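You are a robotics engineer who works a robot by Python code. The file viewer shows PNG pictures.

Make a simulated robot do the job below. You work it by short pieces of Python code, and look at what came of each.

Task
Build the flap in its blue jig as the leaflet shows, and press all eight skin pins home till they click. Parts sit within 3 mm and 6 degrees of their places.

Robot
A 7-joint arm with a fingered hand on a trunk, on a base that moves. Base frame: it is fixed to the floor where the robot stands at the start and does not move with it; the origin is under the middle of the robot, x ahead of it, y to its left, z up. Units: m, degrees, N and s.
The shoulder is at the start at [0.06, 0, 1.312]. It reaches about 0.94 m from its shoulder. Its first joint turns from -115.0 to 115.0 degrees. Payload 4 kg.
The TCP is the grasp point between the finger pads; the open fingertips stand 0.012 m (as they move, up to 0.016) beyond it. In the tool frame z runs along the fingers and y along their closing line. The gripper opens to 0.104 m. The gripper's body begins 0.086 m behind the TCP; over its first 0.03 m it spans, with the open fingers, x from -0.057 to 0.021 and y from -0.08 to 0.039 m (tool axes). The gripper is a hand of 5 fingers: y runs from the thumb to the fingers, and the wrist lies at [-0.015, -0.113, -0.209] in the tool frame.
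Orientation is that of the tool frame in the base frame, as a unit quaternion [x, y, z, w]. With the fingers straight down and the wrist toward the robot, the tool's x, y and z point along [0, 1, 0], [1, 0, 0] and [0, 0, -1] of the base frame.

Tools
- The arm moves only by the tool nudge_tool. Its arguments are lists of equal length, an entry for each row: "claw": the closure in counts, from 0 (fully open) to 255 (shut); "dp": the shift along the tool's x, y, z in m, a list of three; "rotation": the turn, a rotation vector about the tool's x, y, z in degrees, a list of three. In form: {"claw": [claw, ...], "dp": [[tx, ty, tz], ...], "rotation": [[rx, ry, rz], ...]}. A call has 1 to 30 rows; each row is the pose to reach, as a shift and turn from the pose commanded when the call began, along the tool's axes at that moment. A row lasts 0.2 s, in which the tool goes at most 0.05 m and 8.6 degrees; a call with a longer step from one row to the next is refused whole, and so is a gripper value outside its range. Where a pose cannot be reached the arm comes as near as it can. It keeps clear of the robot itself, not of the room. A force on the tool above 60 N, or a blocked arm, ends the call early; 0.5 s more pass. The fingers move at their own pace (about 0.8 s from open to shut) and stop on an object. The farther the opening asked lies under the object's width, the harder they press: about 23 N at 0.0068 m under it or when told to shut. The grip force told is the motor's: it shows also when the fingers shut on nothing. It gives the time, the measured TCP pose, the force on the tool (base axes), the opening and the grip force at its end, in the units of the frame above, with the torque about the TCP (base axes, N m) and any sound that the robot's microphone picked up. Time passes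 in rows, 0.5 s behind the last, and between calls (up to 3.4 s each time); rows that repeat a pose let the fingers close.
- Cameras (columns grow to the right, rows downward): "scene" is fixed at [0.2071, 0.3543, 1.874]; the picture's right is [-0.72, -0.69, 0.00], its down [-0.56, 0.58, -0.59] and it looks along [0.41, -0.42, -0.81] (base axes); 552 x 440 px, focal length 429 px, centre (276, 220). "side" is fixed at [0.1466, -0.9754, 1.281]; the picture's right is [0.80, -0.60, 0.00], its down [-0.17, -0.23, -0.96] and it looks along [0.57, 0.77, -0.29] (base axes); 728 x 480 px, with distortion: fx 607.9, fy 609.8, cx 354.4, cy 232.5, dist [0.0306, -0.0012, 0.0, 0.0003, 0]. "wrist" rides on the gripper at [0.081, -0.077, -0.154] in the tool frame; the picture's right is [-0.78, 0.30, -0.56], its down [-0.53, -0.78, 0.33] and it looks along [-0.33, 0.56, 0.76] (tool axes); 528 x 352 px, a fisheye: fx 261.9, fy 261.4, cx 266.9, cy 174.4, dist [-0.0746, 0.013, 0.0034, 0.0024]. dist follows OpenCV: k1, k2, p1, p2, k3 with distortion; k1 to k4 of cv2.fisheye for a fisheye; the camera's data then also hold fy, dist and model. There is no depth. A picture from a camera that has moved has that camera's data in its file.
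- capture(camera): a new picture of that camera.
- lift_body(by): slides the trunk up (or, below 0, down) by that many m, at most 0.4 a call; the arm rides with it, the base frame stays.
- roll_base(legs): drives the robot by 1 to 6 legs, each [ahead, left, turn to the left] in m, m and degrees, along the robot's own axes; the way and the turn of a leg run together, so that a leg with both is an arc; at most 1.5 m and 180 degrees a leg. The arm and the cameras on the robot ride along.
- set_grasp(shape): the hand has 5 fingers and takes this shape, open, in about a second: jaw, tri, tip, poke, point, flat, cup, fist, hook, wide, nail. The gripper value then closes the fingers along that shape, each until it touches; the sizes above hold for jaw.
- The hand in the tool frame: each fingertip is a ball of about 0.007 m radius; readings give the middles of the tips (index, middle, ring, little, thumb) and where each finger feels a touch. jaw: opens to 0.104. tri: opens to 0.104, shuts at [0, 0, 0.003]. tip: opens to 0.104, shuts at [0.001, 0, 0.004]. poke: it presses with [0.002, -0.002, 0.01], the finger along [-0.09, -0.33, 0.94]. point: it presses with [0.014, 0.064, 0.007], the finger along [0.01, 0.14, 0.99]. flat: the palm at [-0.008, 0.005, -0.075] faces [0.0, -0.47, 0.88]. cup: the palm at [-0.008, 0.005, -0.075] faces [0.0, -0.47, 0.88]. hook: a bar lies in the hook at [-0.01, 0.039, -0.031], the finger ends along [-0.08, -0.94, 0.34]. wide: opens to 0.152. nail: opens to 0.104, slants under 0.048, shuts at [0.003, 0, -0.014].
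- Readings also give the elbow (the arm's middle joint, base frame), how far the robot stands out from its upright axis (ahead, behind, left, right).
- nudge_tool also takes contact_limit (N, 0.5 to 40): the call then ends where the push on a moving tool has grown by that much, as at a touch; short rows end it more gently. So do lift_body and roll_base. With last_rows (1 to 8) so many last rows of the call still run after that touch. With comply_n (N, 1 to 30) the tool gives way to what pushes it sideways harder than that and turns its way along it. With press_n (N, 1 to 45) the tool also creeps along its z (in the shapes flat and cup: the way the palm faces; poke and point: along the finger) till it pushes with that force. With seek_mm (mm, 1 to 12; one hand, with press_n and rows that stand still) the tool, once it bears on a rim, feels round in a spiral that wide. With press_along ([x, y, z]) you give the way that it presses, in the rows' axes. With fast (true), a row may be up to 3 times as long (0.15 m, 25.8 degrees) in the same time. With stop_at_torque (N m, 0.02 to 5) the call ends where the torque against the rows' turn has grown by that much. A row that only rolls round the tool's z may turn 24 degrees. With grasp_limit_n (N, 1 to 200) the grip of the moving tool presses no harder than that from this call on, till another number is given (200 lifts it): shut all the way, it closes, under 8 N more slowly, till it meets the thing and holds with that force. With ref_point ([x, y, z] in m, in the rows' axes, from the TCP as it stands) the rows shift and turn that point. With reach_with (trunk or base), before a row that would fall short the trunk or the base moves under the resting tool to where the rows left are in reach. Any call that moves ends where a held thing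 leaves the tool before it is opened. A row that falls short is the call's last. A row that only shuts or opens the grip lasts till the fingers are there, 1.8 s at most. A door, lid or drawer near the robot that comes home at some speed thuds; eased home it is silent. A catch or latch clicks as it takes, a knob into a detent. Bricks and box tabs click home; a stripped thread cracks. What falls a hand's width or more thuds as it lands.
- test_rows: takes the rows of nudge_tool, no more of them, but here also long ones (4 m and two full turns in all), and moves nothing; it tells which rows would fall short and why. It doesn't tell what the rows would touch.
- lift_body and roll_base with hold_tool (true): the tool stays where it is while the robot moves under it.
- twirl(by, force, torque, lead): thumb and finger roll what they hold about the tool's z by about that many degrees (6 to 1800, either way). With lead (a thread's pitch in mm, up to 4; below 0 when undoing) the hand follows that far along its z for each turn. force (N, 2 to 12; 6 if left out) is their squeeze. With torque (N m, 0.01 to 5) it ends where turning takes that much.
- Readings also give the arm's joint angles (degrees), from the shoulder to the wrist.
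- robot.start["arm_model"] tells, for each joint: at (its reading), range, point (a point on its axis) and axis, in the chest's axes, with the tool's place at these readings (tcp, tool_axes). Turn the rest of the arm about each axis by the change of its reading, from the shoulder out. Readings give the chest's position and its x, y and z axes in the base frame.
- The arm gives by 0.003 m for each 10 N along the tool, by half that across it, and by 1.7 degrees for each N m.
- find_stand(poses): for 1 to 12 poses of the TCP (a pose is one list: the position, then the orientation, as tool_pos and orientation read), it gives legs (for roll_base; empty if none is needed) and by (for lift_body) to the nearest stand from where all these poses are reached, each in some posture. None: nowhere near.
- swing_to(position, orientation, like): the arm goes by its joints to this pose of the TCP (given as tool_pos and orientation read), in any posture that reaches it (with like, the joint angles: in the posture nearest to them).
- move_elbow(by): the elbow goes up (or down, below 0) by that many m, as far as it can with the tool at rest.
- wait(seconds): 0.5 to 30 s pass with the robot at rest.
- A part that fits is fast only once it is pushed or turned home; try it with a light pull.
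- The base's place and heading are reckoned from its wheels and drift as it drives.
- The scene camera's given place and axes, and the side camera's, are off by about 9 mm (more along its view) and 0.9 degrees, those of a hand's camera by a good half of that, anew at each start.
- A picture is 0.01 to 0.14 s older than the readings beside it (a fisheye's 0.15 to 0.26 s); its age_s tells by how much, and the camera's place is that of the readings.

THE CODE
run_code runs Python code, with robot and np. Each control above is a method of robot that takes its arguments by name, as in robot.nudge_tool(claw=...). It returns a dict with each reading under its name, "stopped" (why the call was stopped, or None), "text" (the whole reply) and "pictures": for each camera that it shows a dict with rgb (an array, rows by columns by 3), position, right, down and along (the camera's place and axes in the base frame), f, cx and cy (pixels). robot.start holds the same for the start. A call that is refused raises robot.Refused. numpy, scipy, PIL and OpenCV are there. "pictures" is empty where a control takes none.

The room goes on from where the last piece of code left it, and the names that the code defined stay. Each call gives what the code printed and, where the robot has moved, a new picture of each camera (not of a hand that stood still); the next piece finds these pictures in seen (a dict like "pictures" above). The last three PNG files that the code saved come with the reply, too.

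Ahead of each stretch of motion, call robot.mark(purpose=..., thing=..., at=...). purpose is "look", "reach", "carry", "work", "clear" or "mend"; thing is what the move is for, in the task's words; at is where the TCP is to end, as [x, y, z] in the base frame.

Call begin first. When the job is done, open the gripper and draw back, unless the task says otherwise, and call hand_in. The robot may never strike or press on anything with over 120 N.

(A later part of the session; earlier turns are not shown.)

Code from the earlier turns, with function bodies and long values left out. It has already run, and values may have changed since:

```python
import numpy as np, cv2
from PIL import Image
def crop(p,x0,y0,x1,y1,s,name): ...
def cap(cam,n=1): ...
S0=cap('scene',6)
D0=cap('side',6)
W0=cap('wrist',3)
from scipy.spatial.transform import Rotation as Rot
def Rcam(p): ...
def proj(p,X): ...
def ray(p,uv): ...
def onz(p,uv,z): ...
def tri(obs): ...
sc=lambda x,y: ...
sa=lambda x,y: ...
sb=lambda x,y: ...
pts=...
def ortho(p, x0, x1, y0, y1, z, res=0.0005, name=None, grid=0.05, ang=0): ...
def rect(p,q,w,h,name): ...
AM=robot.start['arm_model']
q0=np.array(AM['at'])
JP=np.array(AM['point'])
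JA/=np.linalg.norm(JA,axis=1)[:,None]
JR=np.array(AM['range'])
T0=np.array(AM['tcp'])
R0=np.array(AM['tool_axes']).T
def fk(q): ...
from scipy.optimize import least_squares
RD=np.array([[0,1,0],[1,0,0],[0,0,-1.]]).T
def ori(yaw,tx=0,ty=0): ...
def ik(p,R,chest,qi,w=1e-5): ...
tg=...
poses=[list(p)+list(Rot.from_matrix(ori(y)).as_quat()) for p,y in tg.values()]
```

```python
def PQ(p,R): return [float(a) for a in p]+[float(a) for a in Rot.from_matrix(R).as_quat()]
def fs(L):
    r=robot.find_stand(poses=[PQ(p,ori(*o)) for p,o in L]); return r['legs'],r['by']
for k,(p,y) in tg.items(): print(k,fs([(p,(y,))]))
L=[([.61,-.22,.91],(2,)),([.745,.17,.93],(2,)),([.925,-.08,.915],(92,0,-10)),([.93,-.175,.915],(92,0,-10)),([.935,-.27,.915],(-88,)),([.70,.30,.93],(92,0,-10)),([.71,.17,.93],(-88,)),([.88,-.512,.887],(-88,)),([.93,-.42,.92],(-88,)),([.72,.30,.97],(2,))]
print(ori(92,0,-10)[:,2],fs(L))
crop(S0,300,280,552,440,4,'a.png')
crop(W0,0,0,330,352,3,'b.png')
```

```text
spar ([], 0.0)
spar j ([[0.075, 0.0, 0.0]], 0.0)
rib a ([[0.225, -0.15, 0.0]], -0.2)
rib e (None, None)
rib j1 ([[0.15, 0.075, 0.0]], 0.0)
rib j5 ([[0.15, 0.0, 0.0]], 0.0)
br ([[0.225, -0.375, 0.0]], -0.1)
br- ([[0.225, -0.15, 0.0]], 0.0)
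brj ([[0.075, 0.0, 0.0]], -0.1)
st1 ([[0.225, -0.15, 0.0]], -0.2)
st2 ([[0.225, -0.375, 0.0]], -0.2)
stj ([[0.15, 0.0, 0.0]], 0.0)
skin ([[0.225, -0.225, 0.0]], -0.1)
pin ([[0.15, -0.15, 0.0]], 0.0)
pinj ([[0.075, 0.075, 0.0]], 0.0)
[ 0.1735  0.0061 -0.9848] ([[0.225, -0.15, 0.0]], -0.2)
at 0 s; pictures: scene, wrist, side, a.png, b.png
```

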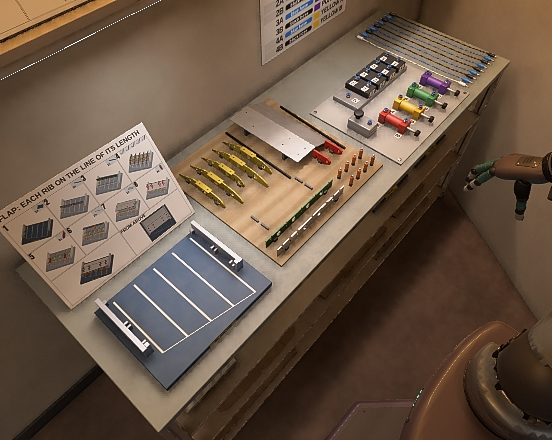

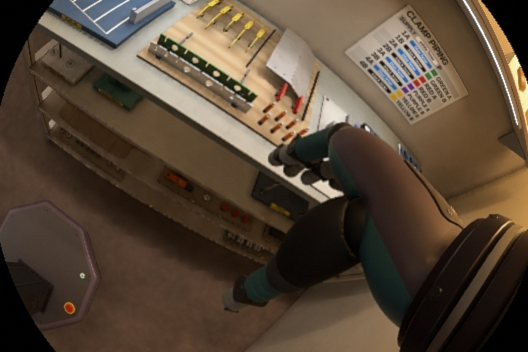

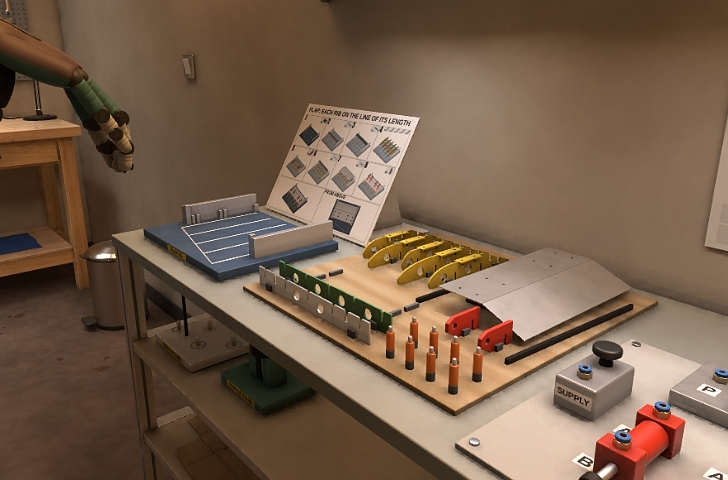

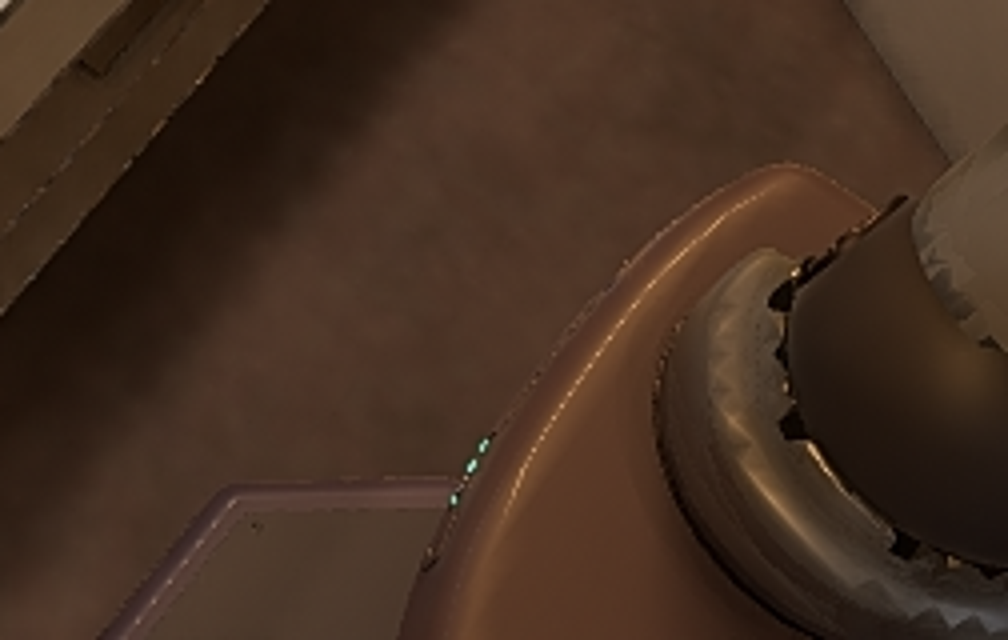

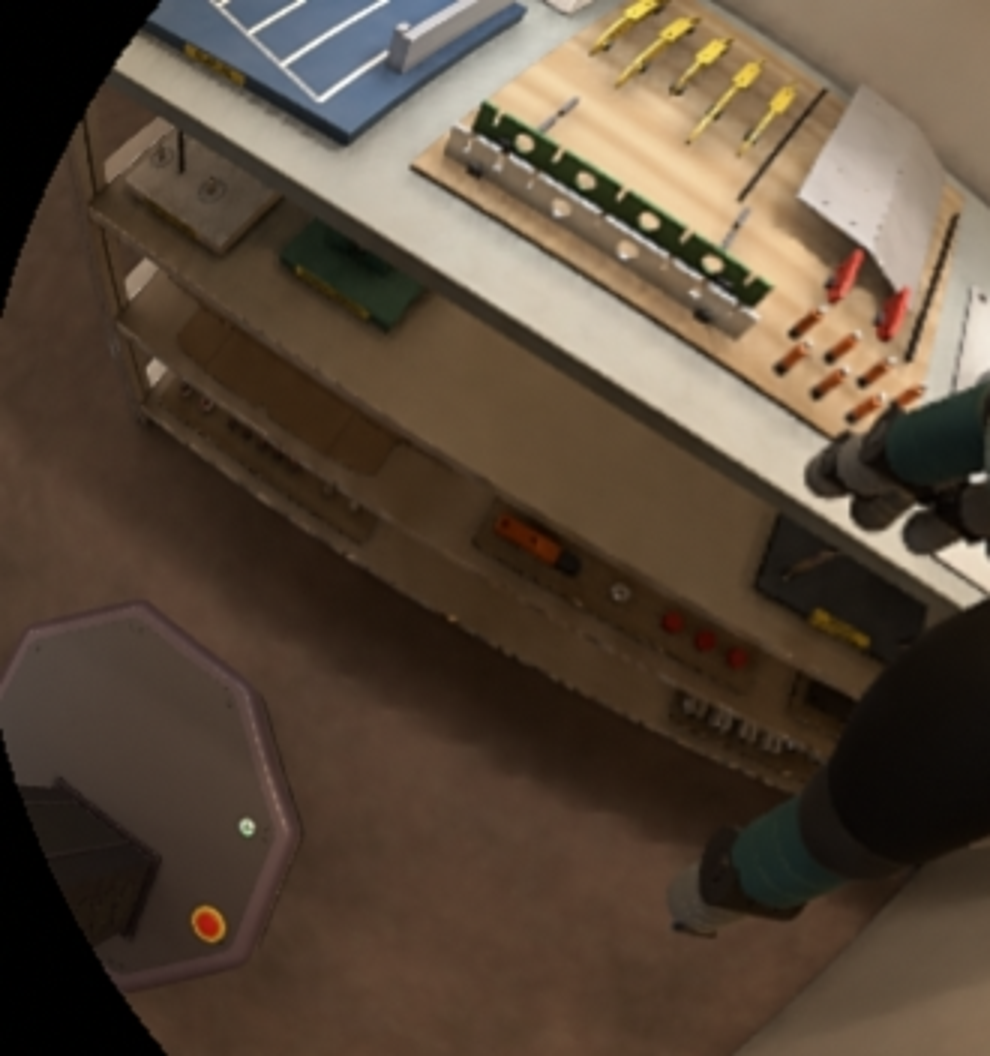

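```python
LOG=[]; VIEWS=[]
def upd(r,show=True):
    global cur,curp,curR
    cur=r; curp=np.array(r['tool_pos'],float); curR=Rot.from_quat(r['orientation']).as_matrix(); LOG.append({k:v for k,v in r.items() if k!='pictures'})
    if show: print(r['text'])
    return r
upd(robot.start,False)
def snap(tag,n=3,cams=('wrist',)):
    out={}
    for c in cams:
        p=cap(c,n if c=='wrist' else 2); p['tp']=curp.copy(); p['tR']=curR.copy(); p['tag']=tag; p['cam']=c; p['tips']=np.array(cur['fingertips']); p['q']=cur['joint angles']
        VIEWS.append(p); out[c]=p
    return out['wrist'] if cams==('wrist',) else out
W0['tp']=curp.copy();W0['tR']=curR.copy()
robot.mark(purpose='reach',thing='grey front spar',at=[0.48,-0.514,1.17])
upd(robot.roll_base(legs=[[0.22,-0.15,0]]))
V1=snap('v1',cams=('wrist','scene','side'))
```

```text
clock: 2.3
tool_pos: [0.4805, -0.5105, 1.1699]
orientation: [0.707, 0.707, 0.0, -0.001]
force: [-0.3, 0.0, 0.1]
torque: [0.01, -0.03, -0.01]
opening: 0.1038
grip_force: 0.2
shape: jaw
fingertips: [[0.0059, 0.0584, 0.0032], [-0.0107, 0.0588, 0.0046], [-0.0273, 0.059, 0.0], [-0.0427, 0.0568, -0.0187], [-0.0001, -0.0593, 0.0022]]
joint angles: [102.4, 27.7, 30.6, 111.4, 35.6, 40.1, -102.6]
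elbow: [0.2455, -0.3057, 1.6224]
trunk travel left (down, up): [-0.892, 0.098]
robot x, y, heading: [0.2194, -0.1448, 0.1]
stands out: [0.337, 0.276, 0.276, 0.434]
chest position: [0.2206, -0.1462, 1.3112]
chest axes: [[1.0, -0.0013, -0.0004], [0.0013, 1.0, 0.0008], [0.0004, -0.0008, 1.0]]
at 2 s; pictures: scene, wrist, side
```

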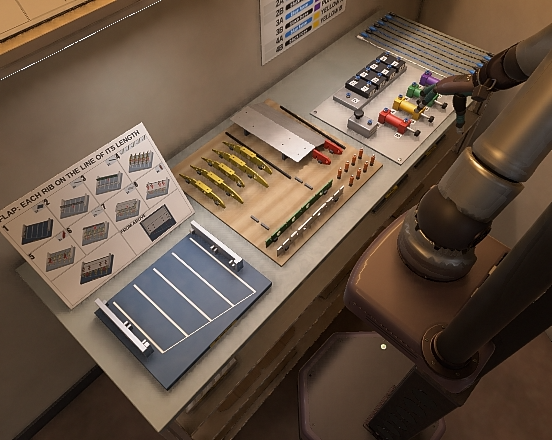

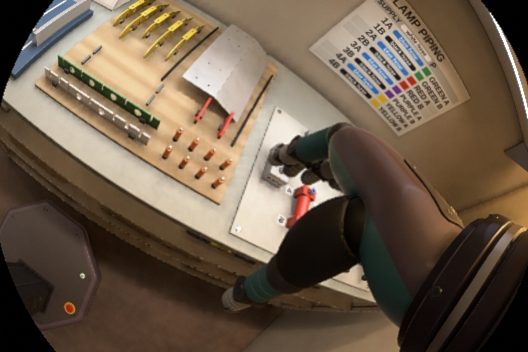

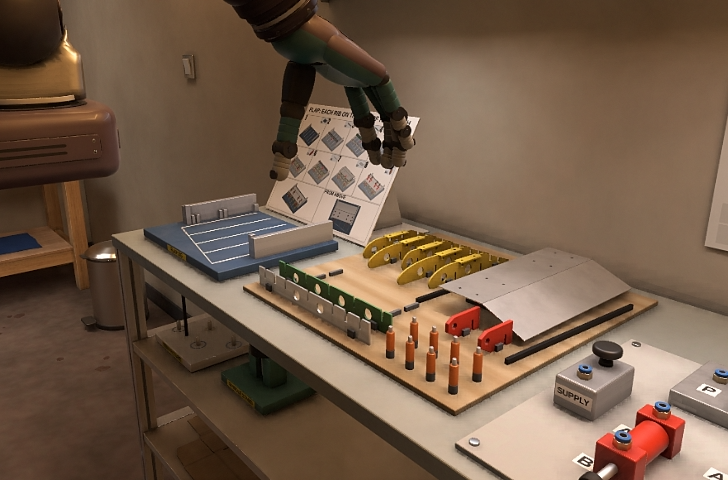

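```python
def overlay(p,x0,y0,x1,y1,s,name,pts=None,lines=None,rad=None,gain=1.0,ticks=True):
    im=p['rgb'][y0:y1,x0:x1].astype(np.float32)
    if gain!=1: im=255*(im/255)**(1/gain)
    im=cv2.resize(im,(int((x1-x0)*s),int((y1-y0)*s)),interpolation=cv2.INTER_CUBIC).clip(0,255).astype(np.uint8).copy()
    T=lambda uv:np.round((uv-[x0,y0])*s*16).astype(np.int32)
    if pts is not None:
        pts=np.atleast_2d(pts)
        for X,u in zip(pts,T(proj(p,pts))):
            if abs(u).max()>1e6: continue
            cv2.circle(im,tuple(int(a) for a in u),32,(0,255,255),-1,cv2.LINE_AA,4)
            if rad: cv2.circle(im,tuple(int(a) for a in u),int(16*s*rad*p['f']/np.linalg.norm(X-p['position'])),(0,255,255),1,cv2.LINE_AA,4)
    for L in (lines or []):
        L=np.asarray(L,float); D=np.concatenate([np.linspace(a,b,12) for a,b in zip(L[:-1],L[1:])])
        cv2.polylines(im,[T(proj(p,D))],False,(0,255,255),1,cv2.LINE_AA,4)
    if ticks:
        st=10 if s>=5 else 20 if s>=2.5 else 50
        for x in range(-(-x0//st)*st,x1,st): cv2.line(im,(int((x-x0)*s),0),(int((x-x0)*s),6),(255,0,255),1); cv2.putText(im,str(x),(int((x-x0)*s)-10,17),0,.35,(255,0,255),1)
        for y in range(-(-y0//st)*st,y1,st): cv2.line(im,(0,int((y-y0)*s)),(6,int((y-y0)*s)),(255,0,255),1); cv2.putText(im,str(y),(8,int((y-y0)*s)+4),0,.35,(255,0,255),1)
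    if name: Image.fromarray(im).save(name)
    return im
tips=lambda v:v['tp']+v['tips']@v['tR'].T
overlay(V1['side'],210,0,450,200,5,'a.png',tips(V1['side']),rad=.007,gain=1.4)
overlay(V1['wrist'],180,100,400,340,4,'b.png',tips(V1['wrist']),rad=.007,gain=1.5)
v=V1['wrist']; print(v['tR'].T@(v['position']-v['tp']), Rcam(v)@v['tR'])
v=W0; print(v['tR'].T@(v['position']-v['tp']), Rcam(v)@v['tR'])
```

```text
[ 0.0807 -0.077  -0.1526] [[-0.7766  0.2956 -0.5563]
 [-0.5347 -0.7763  0.3337]
 [-0.3333  0.5567  0.7609]]
[ 0.0794 -0.0779 -0.1532] [[-0.776   0.2963 -0.5567]
 [-0.5359 -0.7753  0.3342]
 [-0.3326  0.5576  0.7606]]
at 2 s; pictures: a.png, b.png
```

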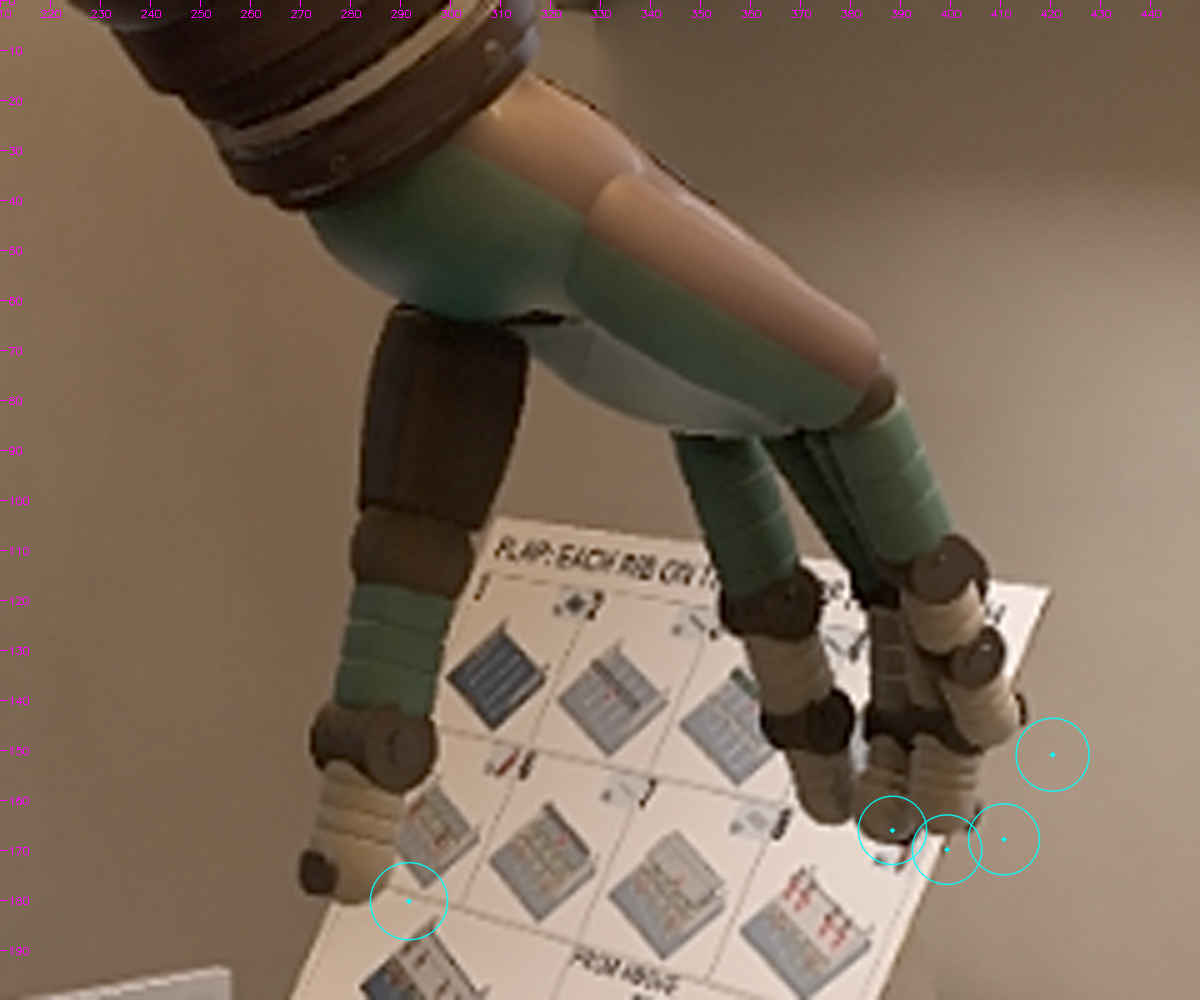

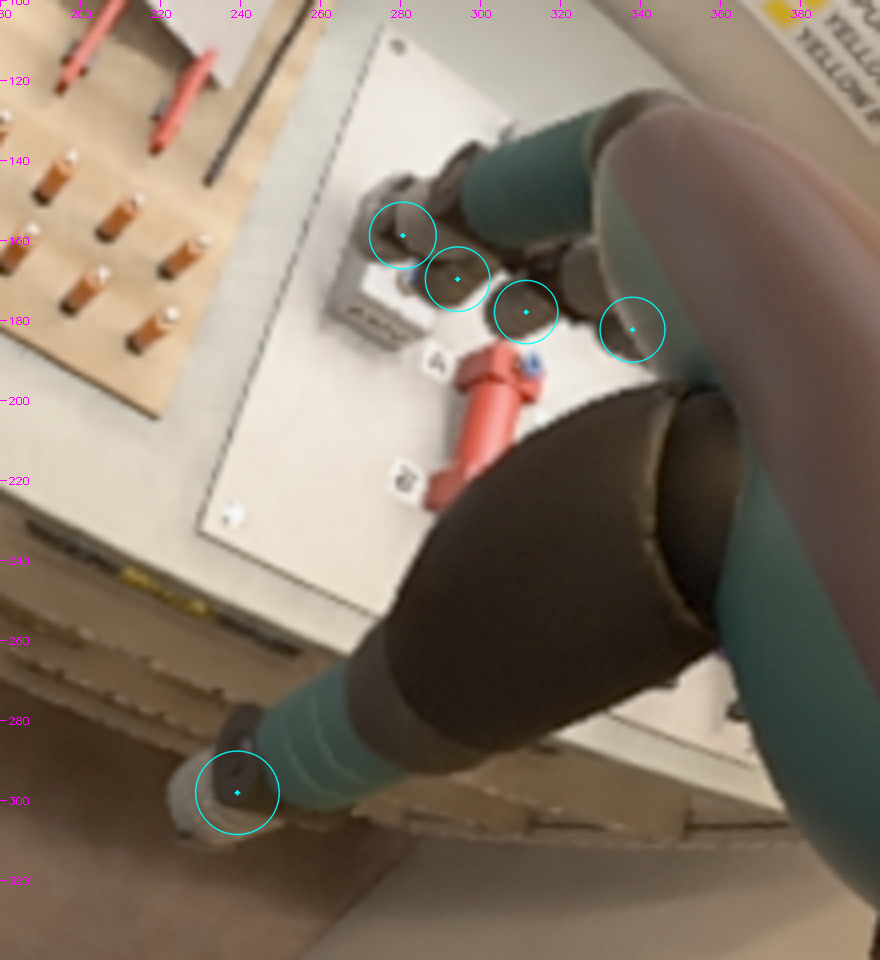

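```python
from scipy.spatial.transform import Slerp
from scipy.interpolate import PchipInterpolator
cmdp=curp.copy(); cmdR=curR.copy(); claw=0
def path(way,step=0.04,astep=7.5,n=None,ease=True,p0=None,R0_=None,c0=None):
    # way: list of (p,R,claw); smooth path through them
    Pp=[cmdp if p0 is None else p0]; Rs=[cmdR if R0_ is None else R0_]; C=[claw if c0 is None else c0]
    for w in way:
        Pp.append(np.array(w[0],float)); Rs.append(Rs[-1] if len(w)<2 or w[1] is None else w[1]); C.append(C[-1] if len(w)<3 or w[2] is None else w[2])
    d=[max(np.linalg.norm(Pp[i+1]-Pp[i])/step,np.degrees(Rot.from_matrix(Rs[i].T@Rs[i+1]).magnitude())/astep,1e-3) for i in range(len(Pp)-1)]
    s=np.r_[0,np.cumsum(d)]; fp=PchipInterpolator(s,np.array(Pp)); sl=Slerp(s,Rot.from_matrix(Rs))
    N=n or int(np.ceil(s[-1]))+(2 if ease and s[-1]>1.5 else 0)
    while True:
        w=np.ones(N)
        if ease and N>=4: w[0]=w[-1]=.4; w[1]=w[-2]=.8
        u=np.minimum(np.cumsum(w)/w.sum()*s[-1],s[-1])
        ps=fp(u); rs=sl(u); cs=np.interp(u,s,C)
        dp=np.linalg.norm(np.diff(np.vstack([Pp[0],ps]),axis=0),axis=1).max()
        allr=Rot.concatenate([Rot.from_matrix(Rs[0]),rs]); da=np.degrees((allr[:-1].inv()*allr[1:]).magnitude()).max()
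        if dp<0.049 and da<8.5: break
        N+=1
    return [(p,r.as_matrix(),int(round(c))) for p,r,c in zip(ps,rs,cs)]
def rows(L):
    return dict(claw=[int(c) for p,R,c in L],dp=[[float(a) for a in cmdR.T@(p-cmdp)] for p,R,c in L],rotation=[[float(a) for a in np.degrees(Rot.from_matrix(cmdR.T@R).as_rotvec())] for p,R,c in L])
def brief(r):
    e=np.degrees(Rot.from_matrix(curR@cmdR.T).as_rotvec())
    print('t',r['clock'],'pos',curp,'pos-cmd mm',np.round((curp-cmdp)*1e3,1),'rot-cmd',np.round(e,2),'F',r['force'],'T',r['torque'],'open',r['opening'],'grip',r['grip_force'],'q',r['joint angles'],'stopped',r['stopped'])
    known=('clock','tool_pos','orientation','force:','torque','opening','grip_force','shape','fingertips','joint angles','elbow','trunk','robot x','stands','chest')
    for l in r['text'].split('\n'):
        if not l.startswith(known): print('   >',l)
def run(L,**kw):
    global cmdp,cmdR,claw
    for i in range(0,len(L),30):
        K=L[i:i+30]; r=robot.nudge_tool(**rows(K),**kw); upd(r,False)
        cmdp,cmdR,claw=K[-1][0].copy(),K[-1][1].copy(),K[-1][2]
        if r['stopped'] or 'press_n' in kw or 'comply_n' in kw:
            cmdp=curp.copy()
            if 'comply_n' in kw: cmdR=curR.copy()
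        brief(r)
        if r['stopped']: break
    return r
def go(way,step=0.04,astep=7.5,n=None,hold=0,ease=True,**kw):
    L=path(way,step,astep,n,ease); L+= [L[-1]]*hold
    return run(L,**kw)
def test(way):
    L=path(way); 
    if len(L)>30: L=[L[int(i)] for i in np.linspace(0,len(L)-1,30).round()]
    print(robot.test_rows(**rows(L))['text'])
test([([.57,-.38,1.04],ori(2),100),([.607,-.22,.98],ori(2),170),([.607,-.22,.91],ori(2),170),([.607,-.22,.98],ori(2),170),([.67,.17,.98],ori(2),170),([.67,.17,.93],ori(2),170)])
robot.mark(purpose='reach',thing='grey front spar',at=[0.607,-0.22,0.91])
go([([.57,-.38,1.04],ori(2),100)])
V2=snap('v2',cams=('wrist','scene','side'))
```

```text
every row is in reach
fingertips at the last pose, as now bent (base frame): [[0.729, 0.179, 0.926], [0.73, 0.162, 0.925], [0.731, 0.145, 0.929], [0.729, 0.13, 0.948], [0.612, 0.169, 0.927]]
t 4.4 pos [ 0.5702 -0.3812  1.0378] pos-cmd mm [ 0.2 -1.2 -2.2] rot-cmd [ 0.08  0.08 -0.38] F [0.4, 0.7, -0.9] T [-0.03, 0.01, -0.03] open 0.0671 grip 2.5 q [99.2, 53.9, 49.5, 126.5, 56.3, -3.9, -127.7] stopped None
   > joints allow a turn about the tool's z of: [360.0, -190.0]
at 4 s; pictures: scene, wrist, side
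```

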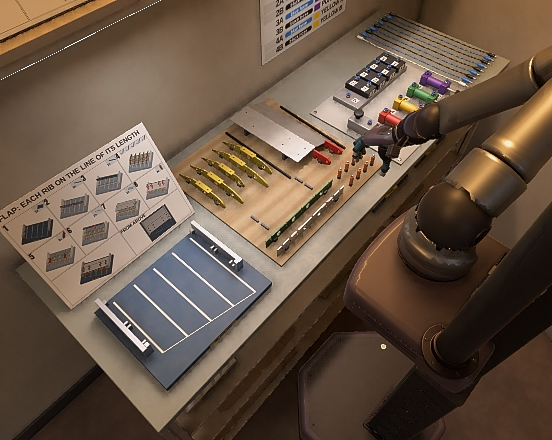

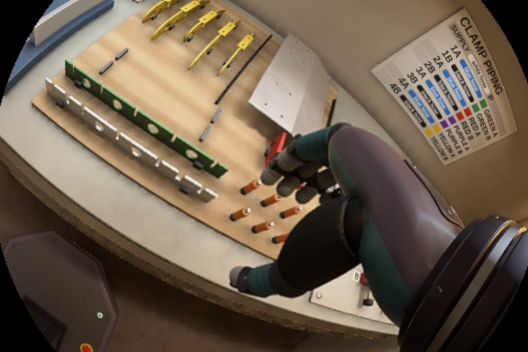

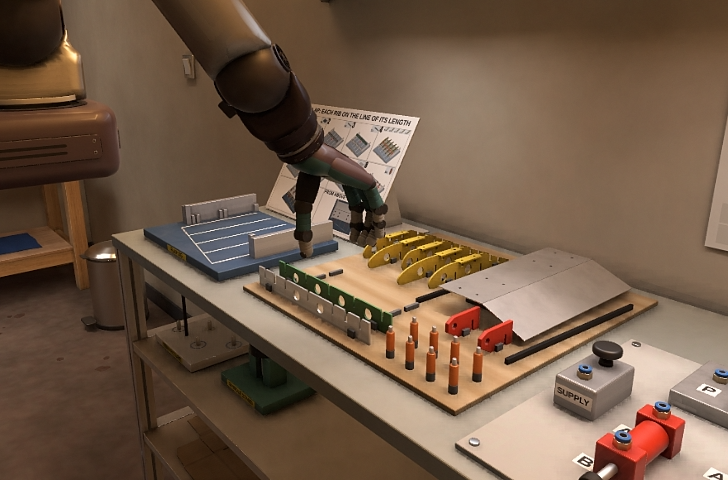

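```python
go([([.605,-.225,.975],ori(2),175)])
V3=snap('v3',cams=('wrist','scene','side'))
for v in (W0,V1['wrist'],V2['wrist'],V3['wrist']): print(v['tR'].T@(v['position']-v['tp']), np.degrees(Rot.from_matrix((Rcam(v)@v['tR']).T@(Rcam(W0)@W0['tR'])).as_rotvec()))
overlay(V3['wrist'],0,0,400,352,3,'a.png',tips(V3['wrist']),rad=.007,gain=1.2)
overlay(V2['wrist'],0,0,400,300,3.5,'b.png',tips(V2['wrist']),rad=.007,gain=1.2)
overlay(V3['side'],220,100,460,380,4,'c.png',tips(V3['side']),rad=.007,gain=1.4)
```

```text
t 6.5 pos [ 0.6087 -0.2236  0.9758] pos-cmd mm [3.7 1.4 0.8] rot-cmd [ 0.08  0.08 -0.3 ] F [-0.3, 0.3, -0.9] T [-0.03, -0.01, -0.02] open 0.0338 grip 0.1 q [88.9, 90.1, 60.3, 135.7, 31.2, -49.8, -111.8] stopped None
   > joints allow a turn about the tool's z of: [50.0, -230.0]
[ 0.0794 -0.0779 -0.1532] [ 0. -0.  0.]
[ 0.0807 -0.077  -0.1526] [0.0364 0.0139 0.0831]
[ 0.0787 -0.0778 -0.1536] [0.0702 0.0239 0.143 ]
[ 0.0804 -0.0779 -0.1536] [0.1106 0.0189 0.2149]
at 7 s; pictures: scene, wrist, side, a.png, b.png, c.png
```

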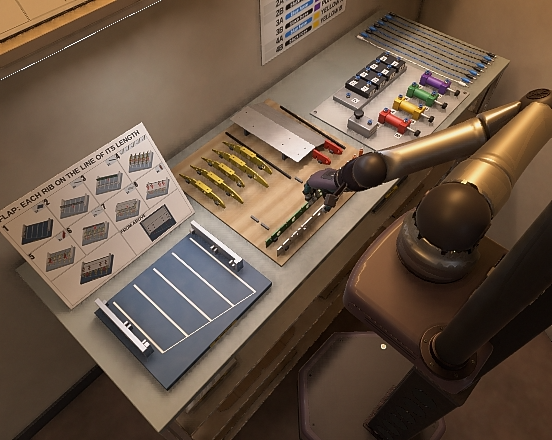

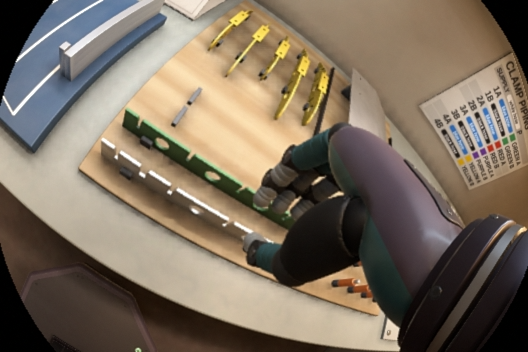

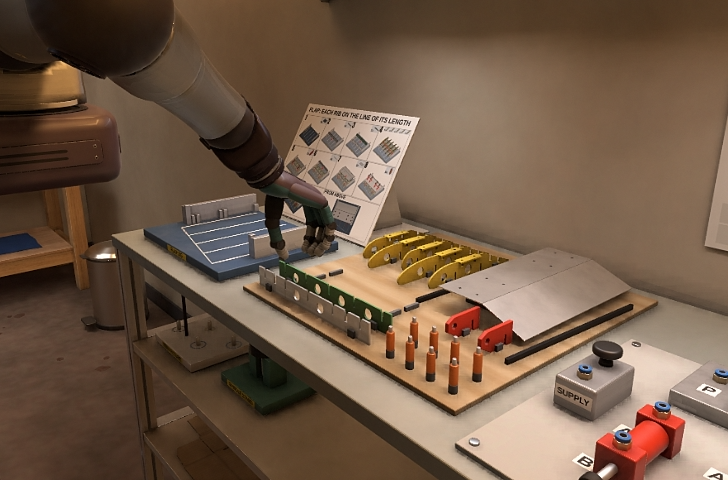

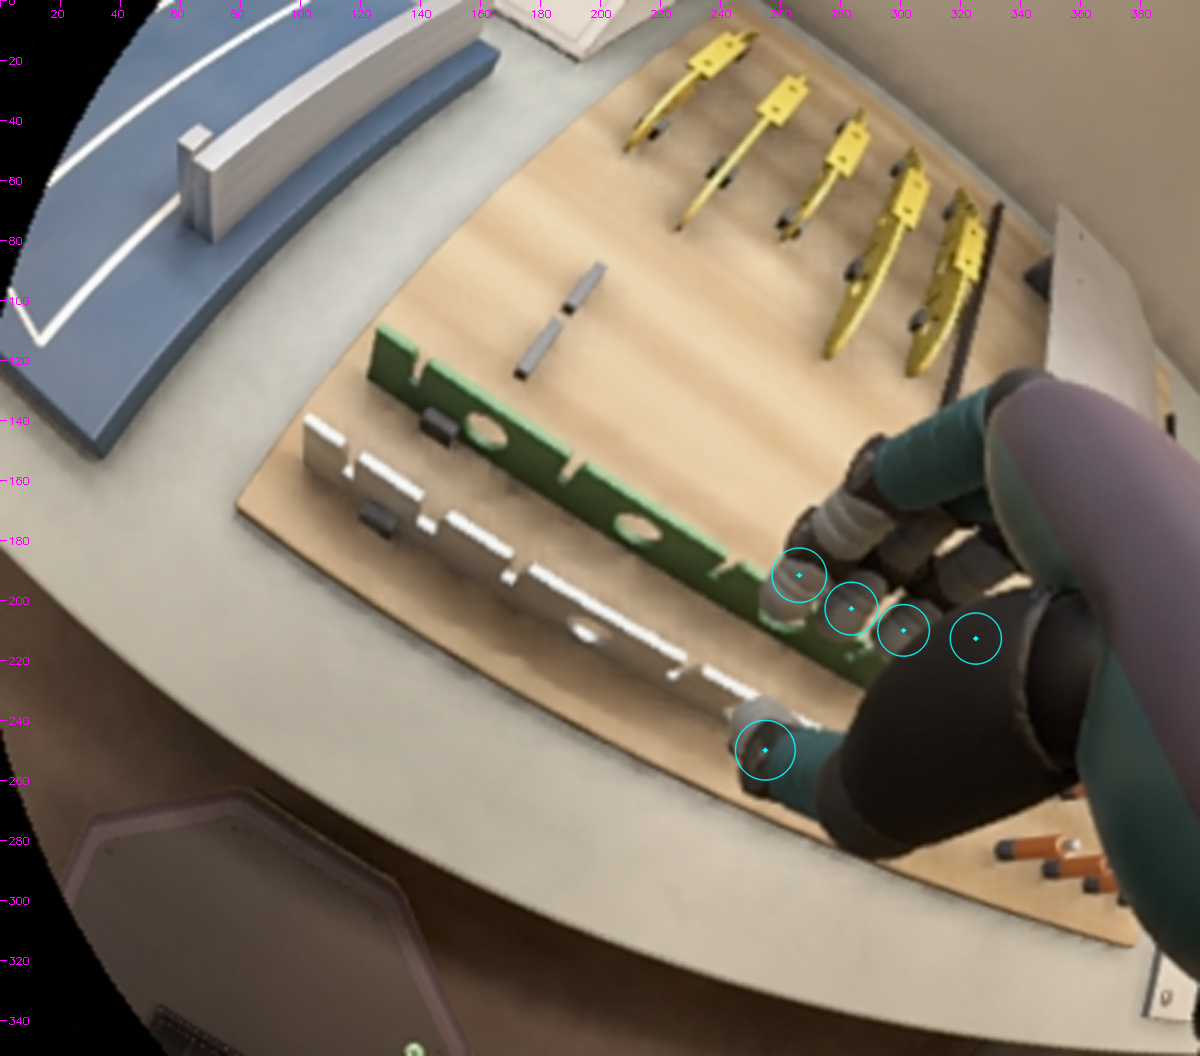

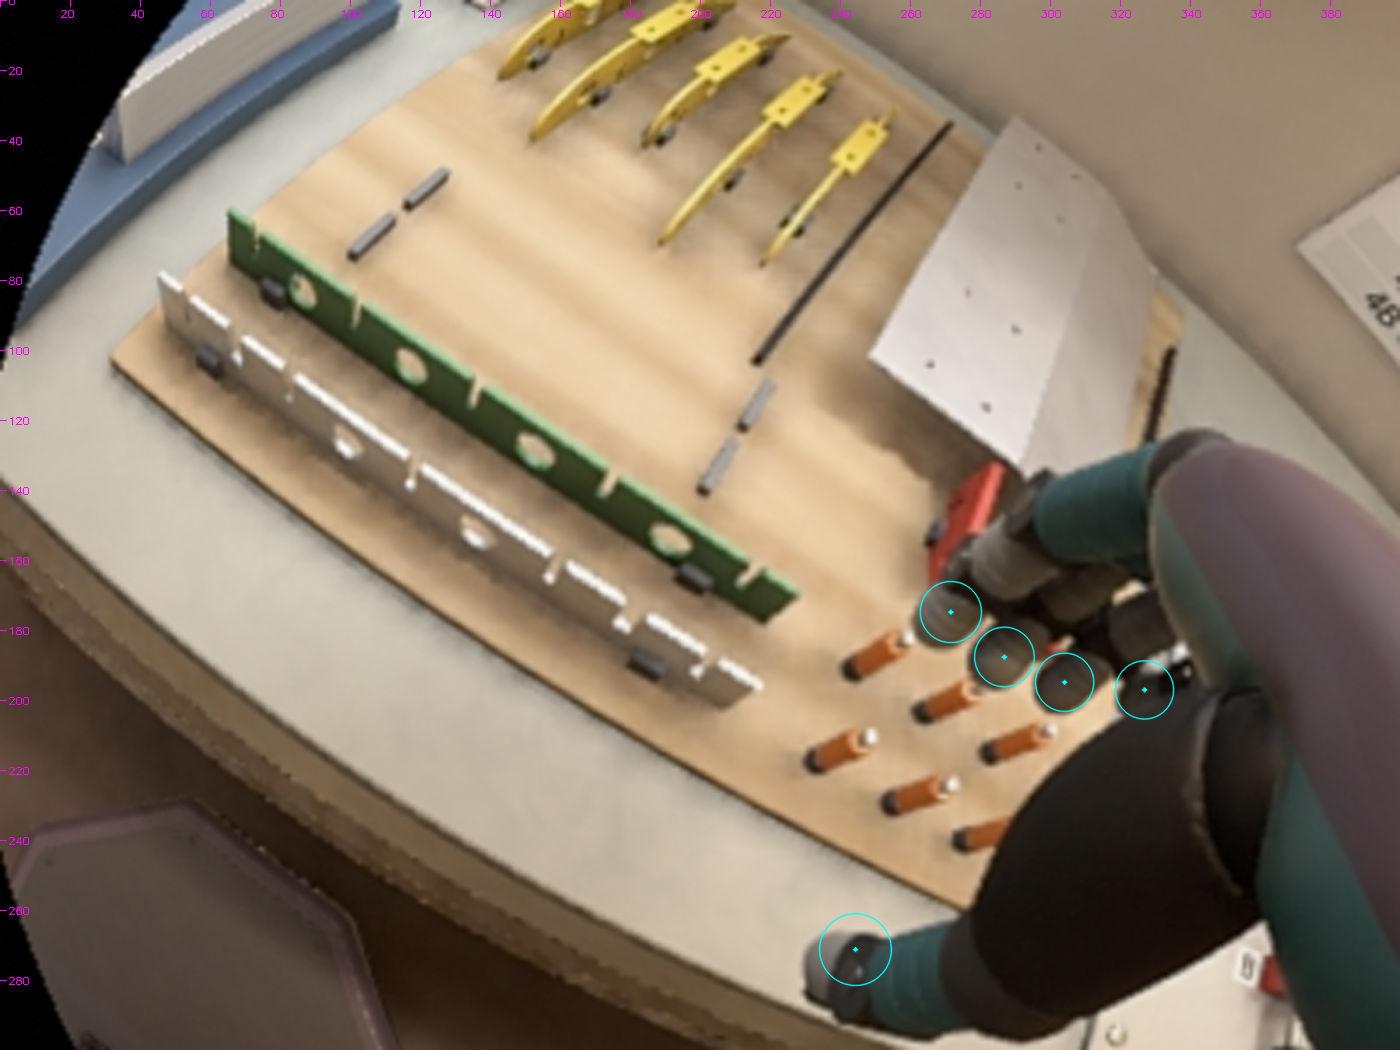

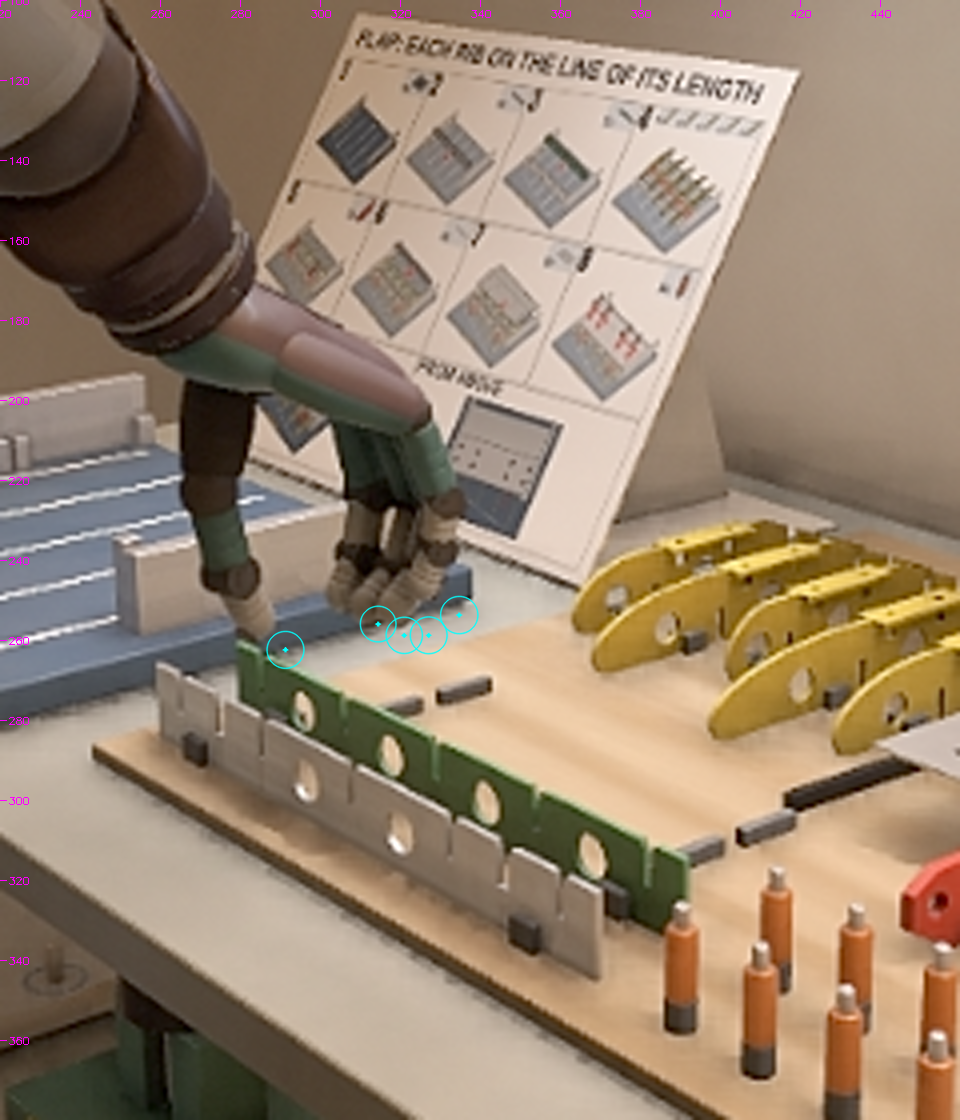

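```python
overlay(V1['wrist'],20,0,290,210,5,'a.png',gain=1.0)
overlay(S0,165,95,390,275,6,'b.png')
overlay(V3['wrist'],70,90,290,250,6,'c.png')
```

```text
at 7 s; pictures: a.png, b.png, c.png
```

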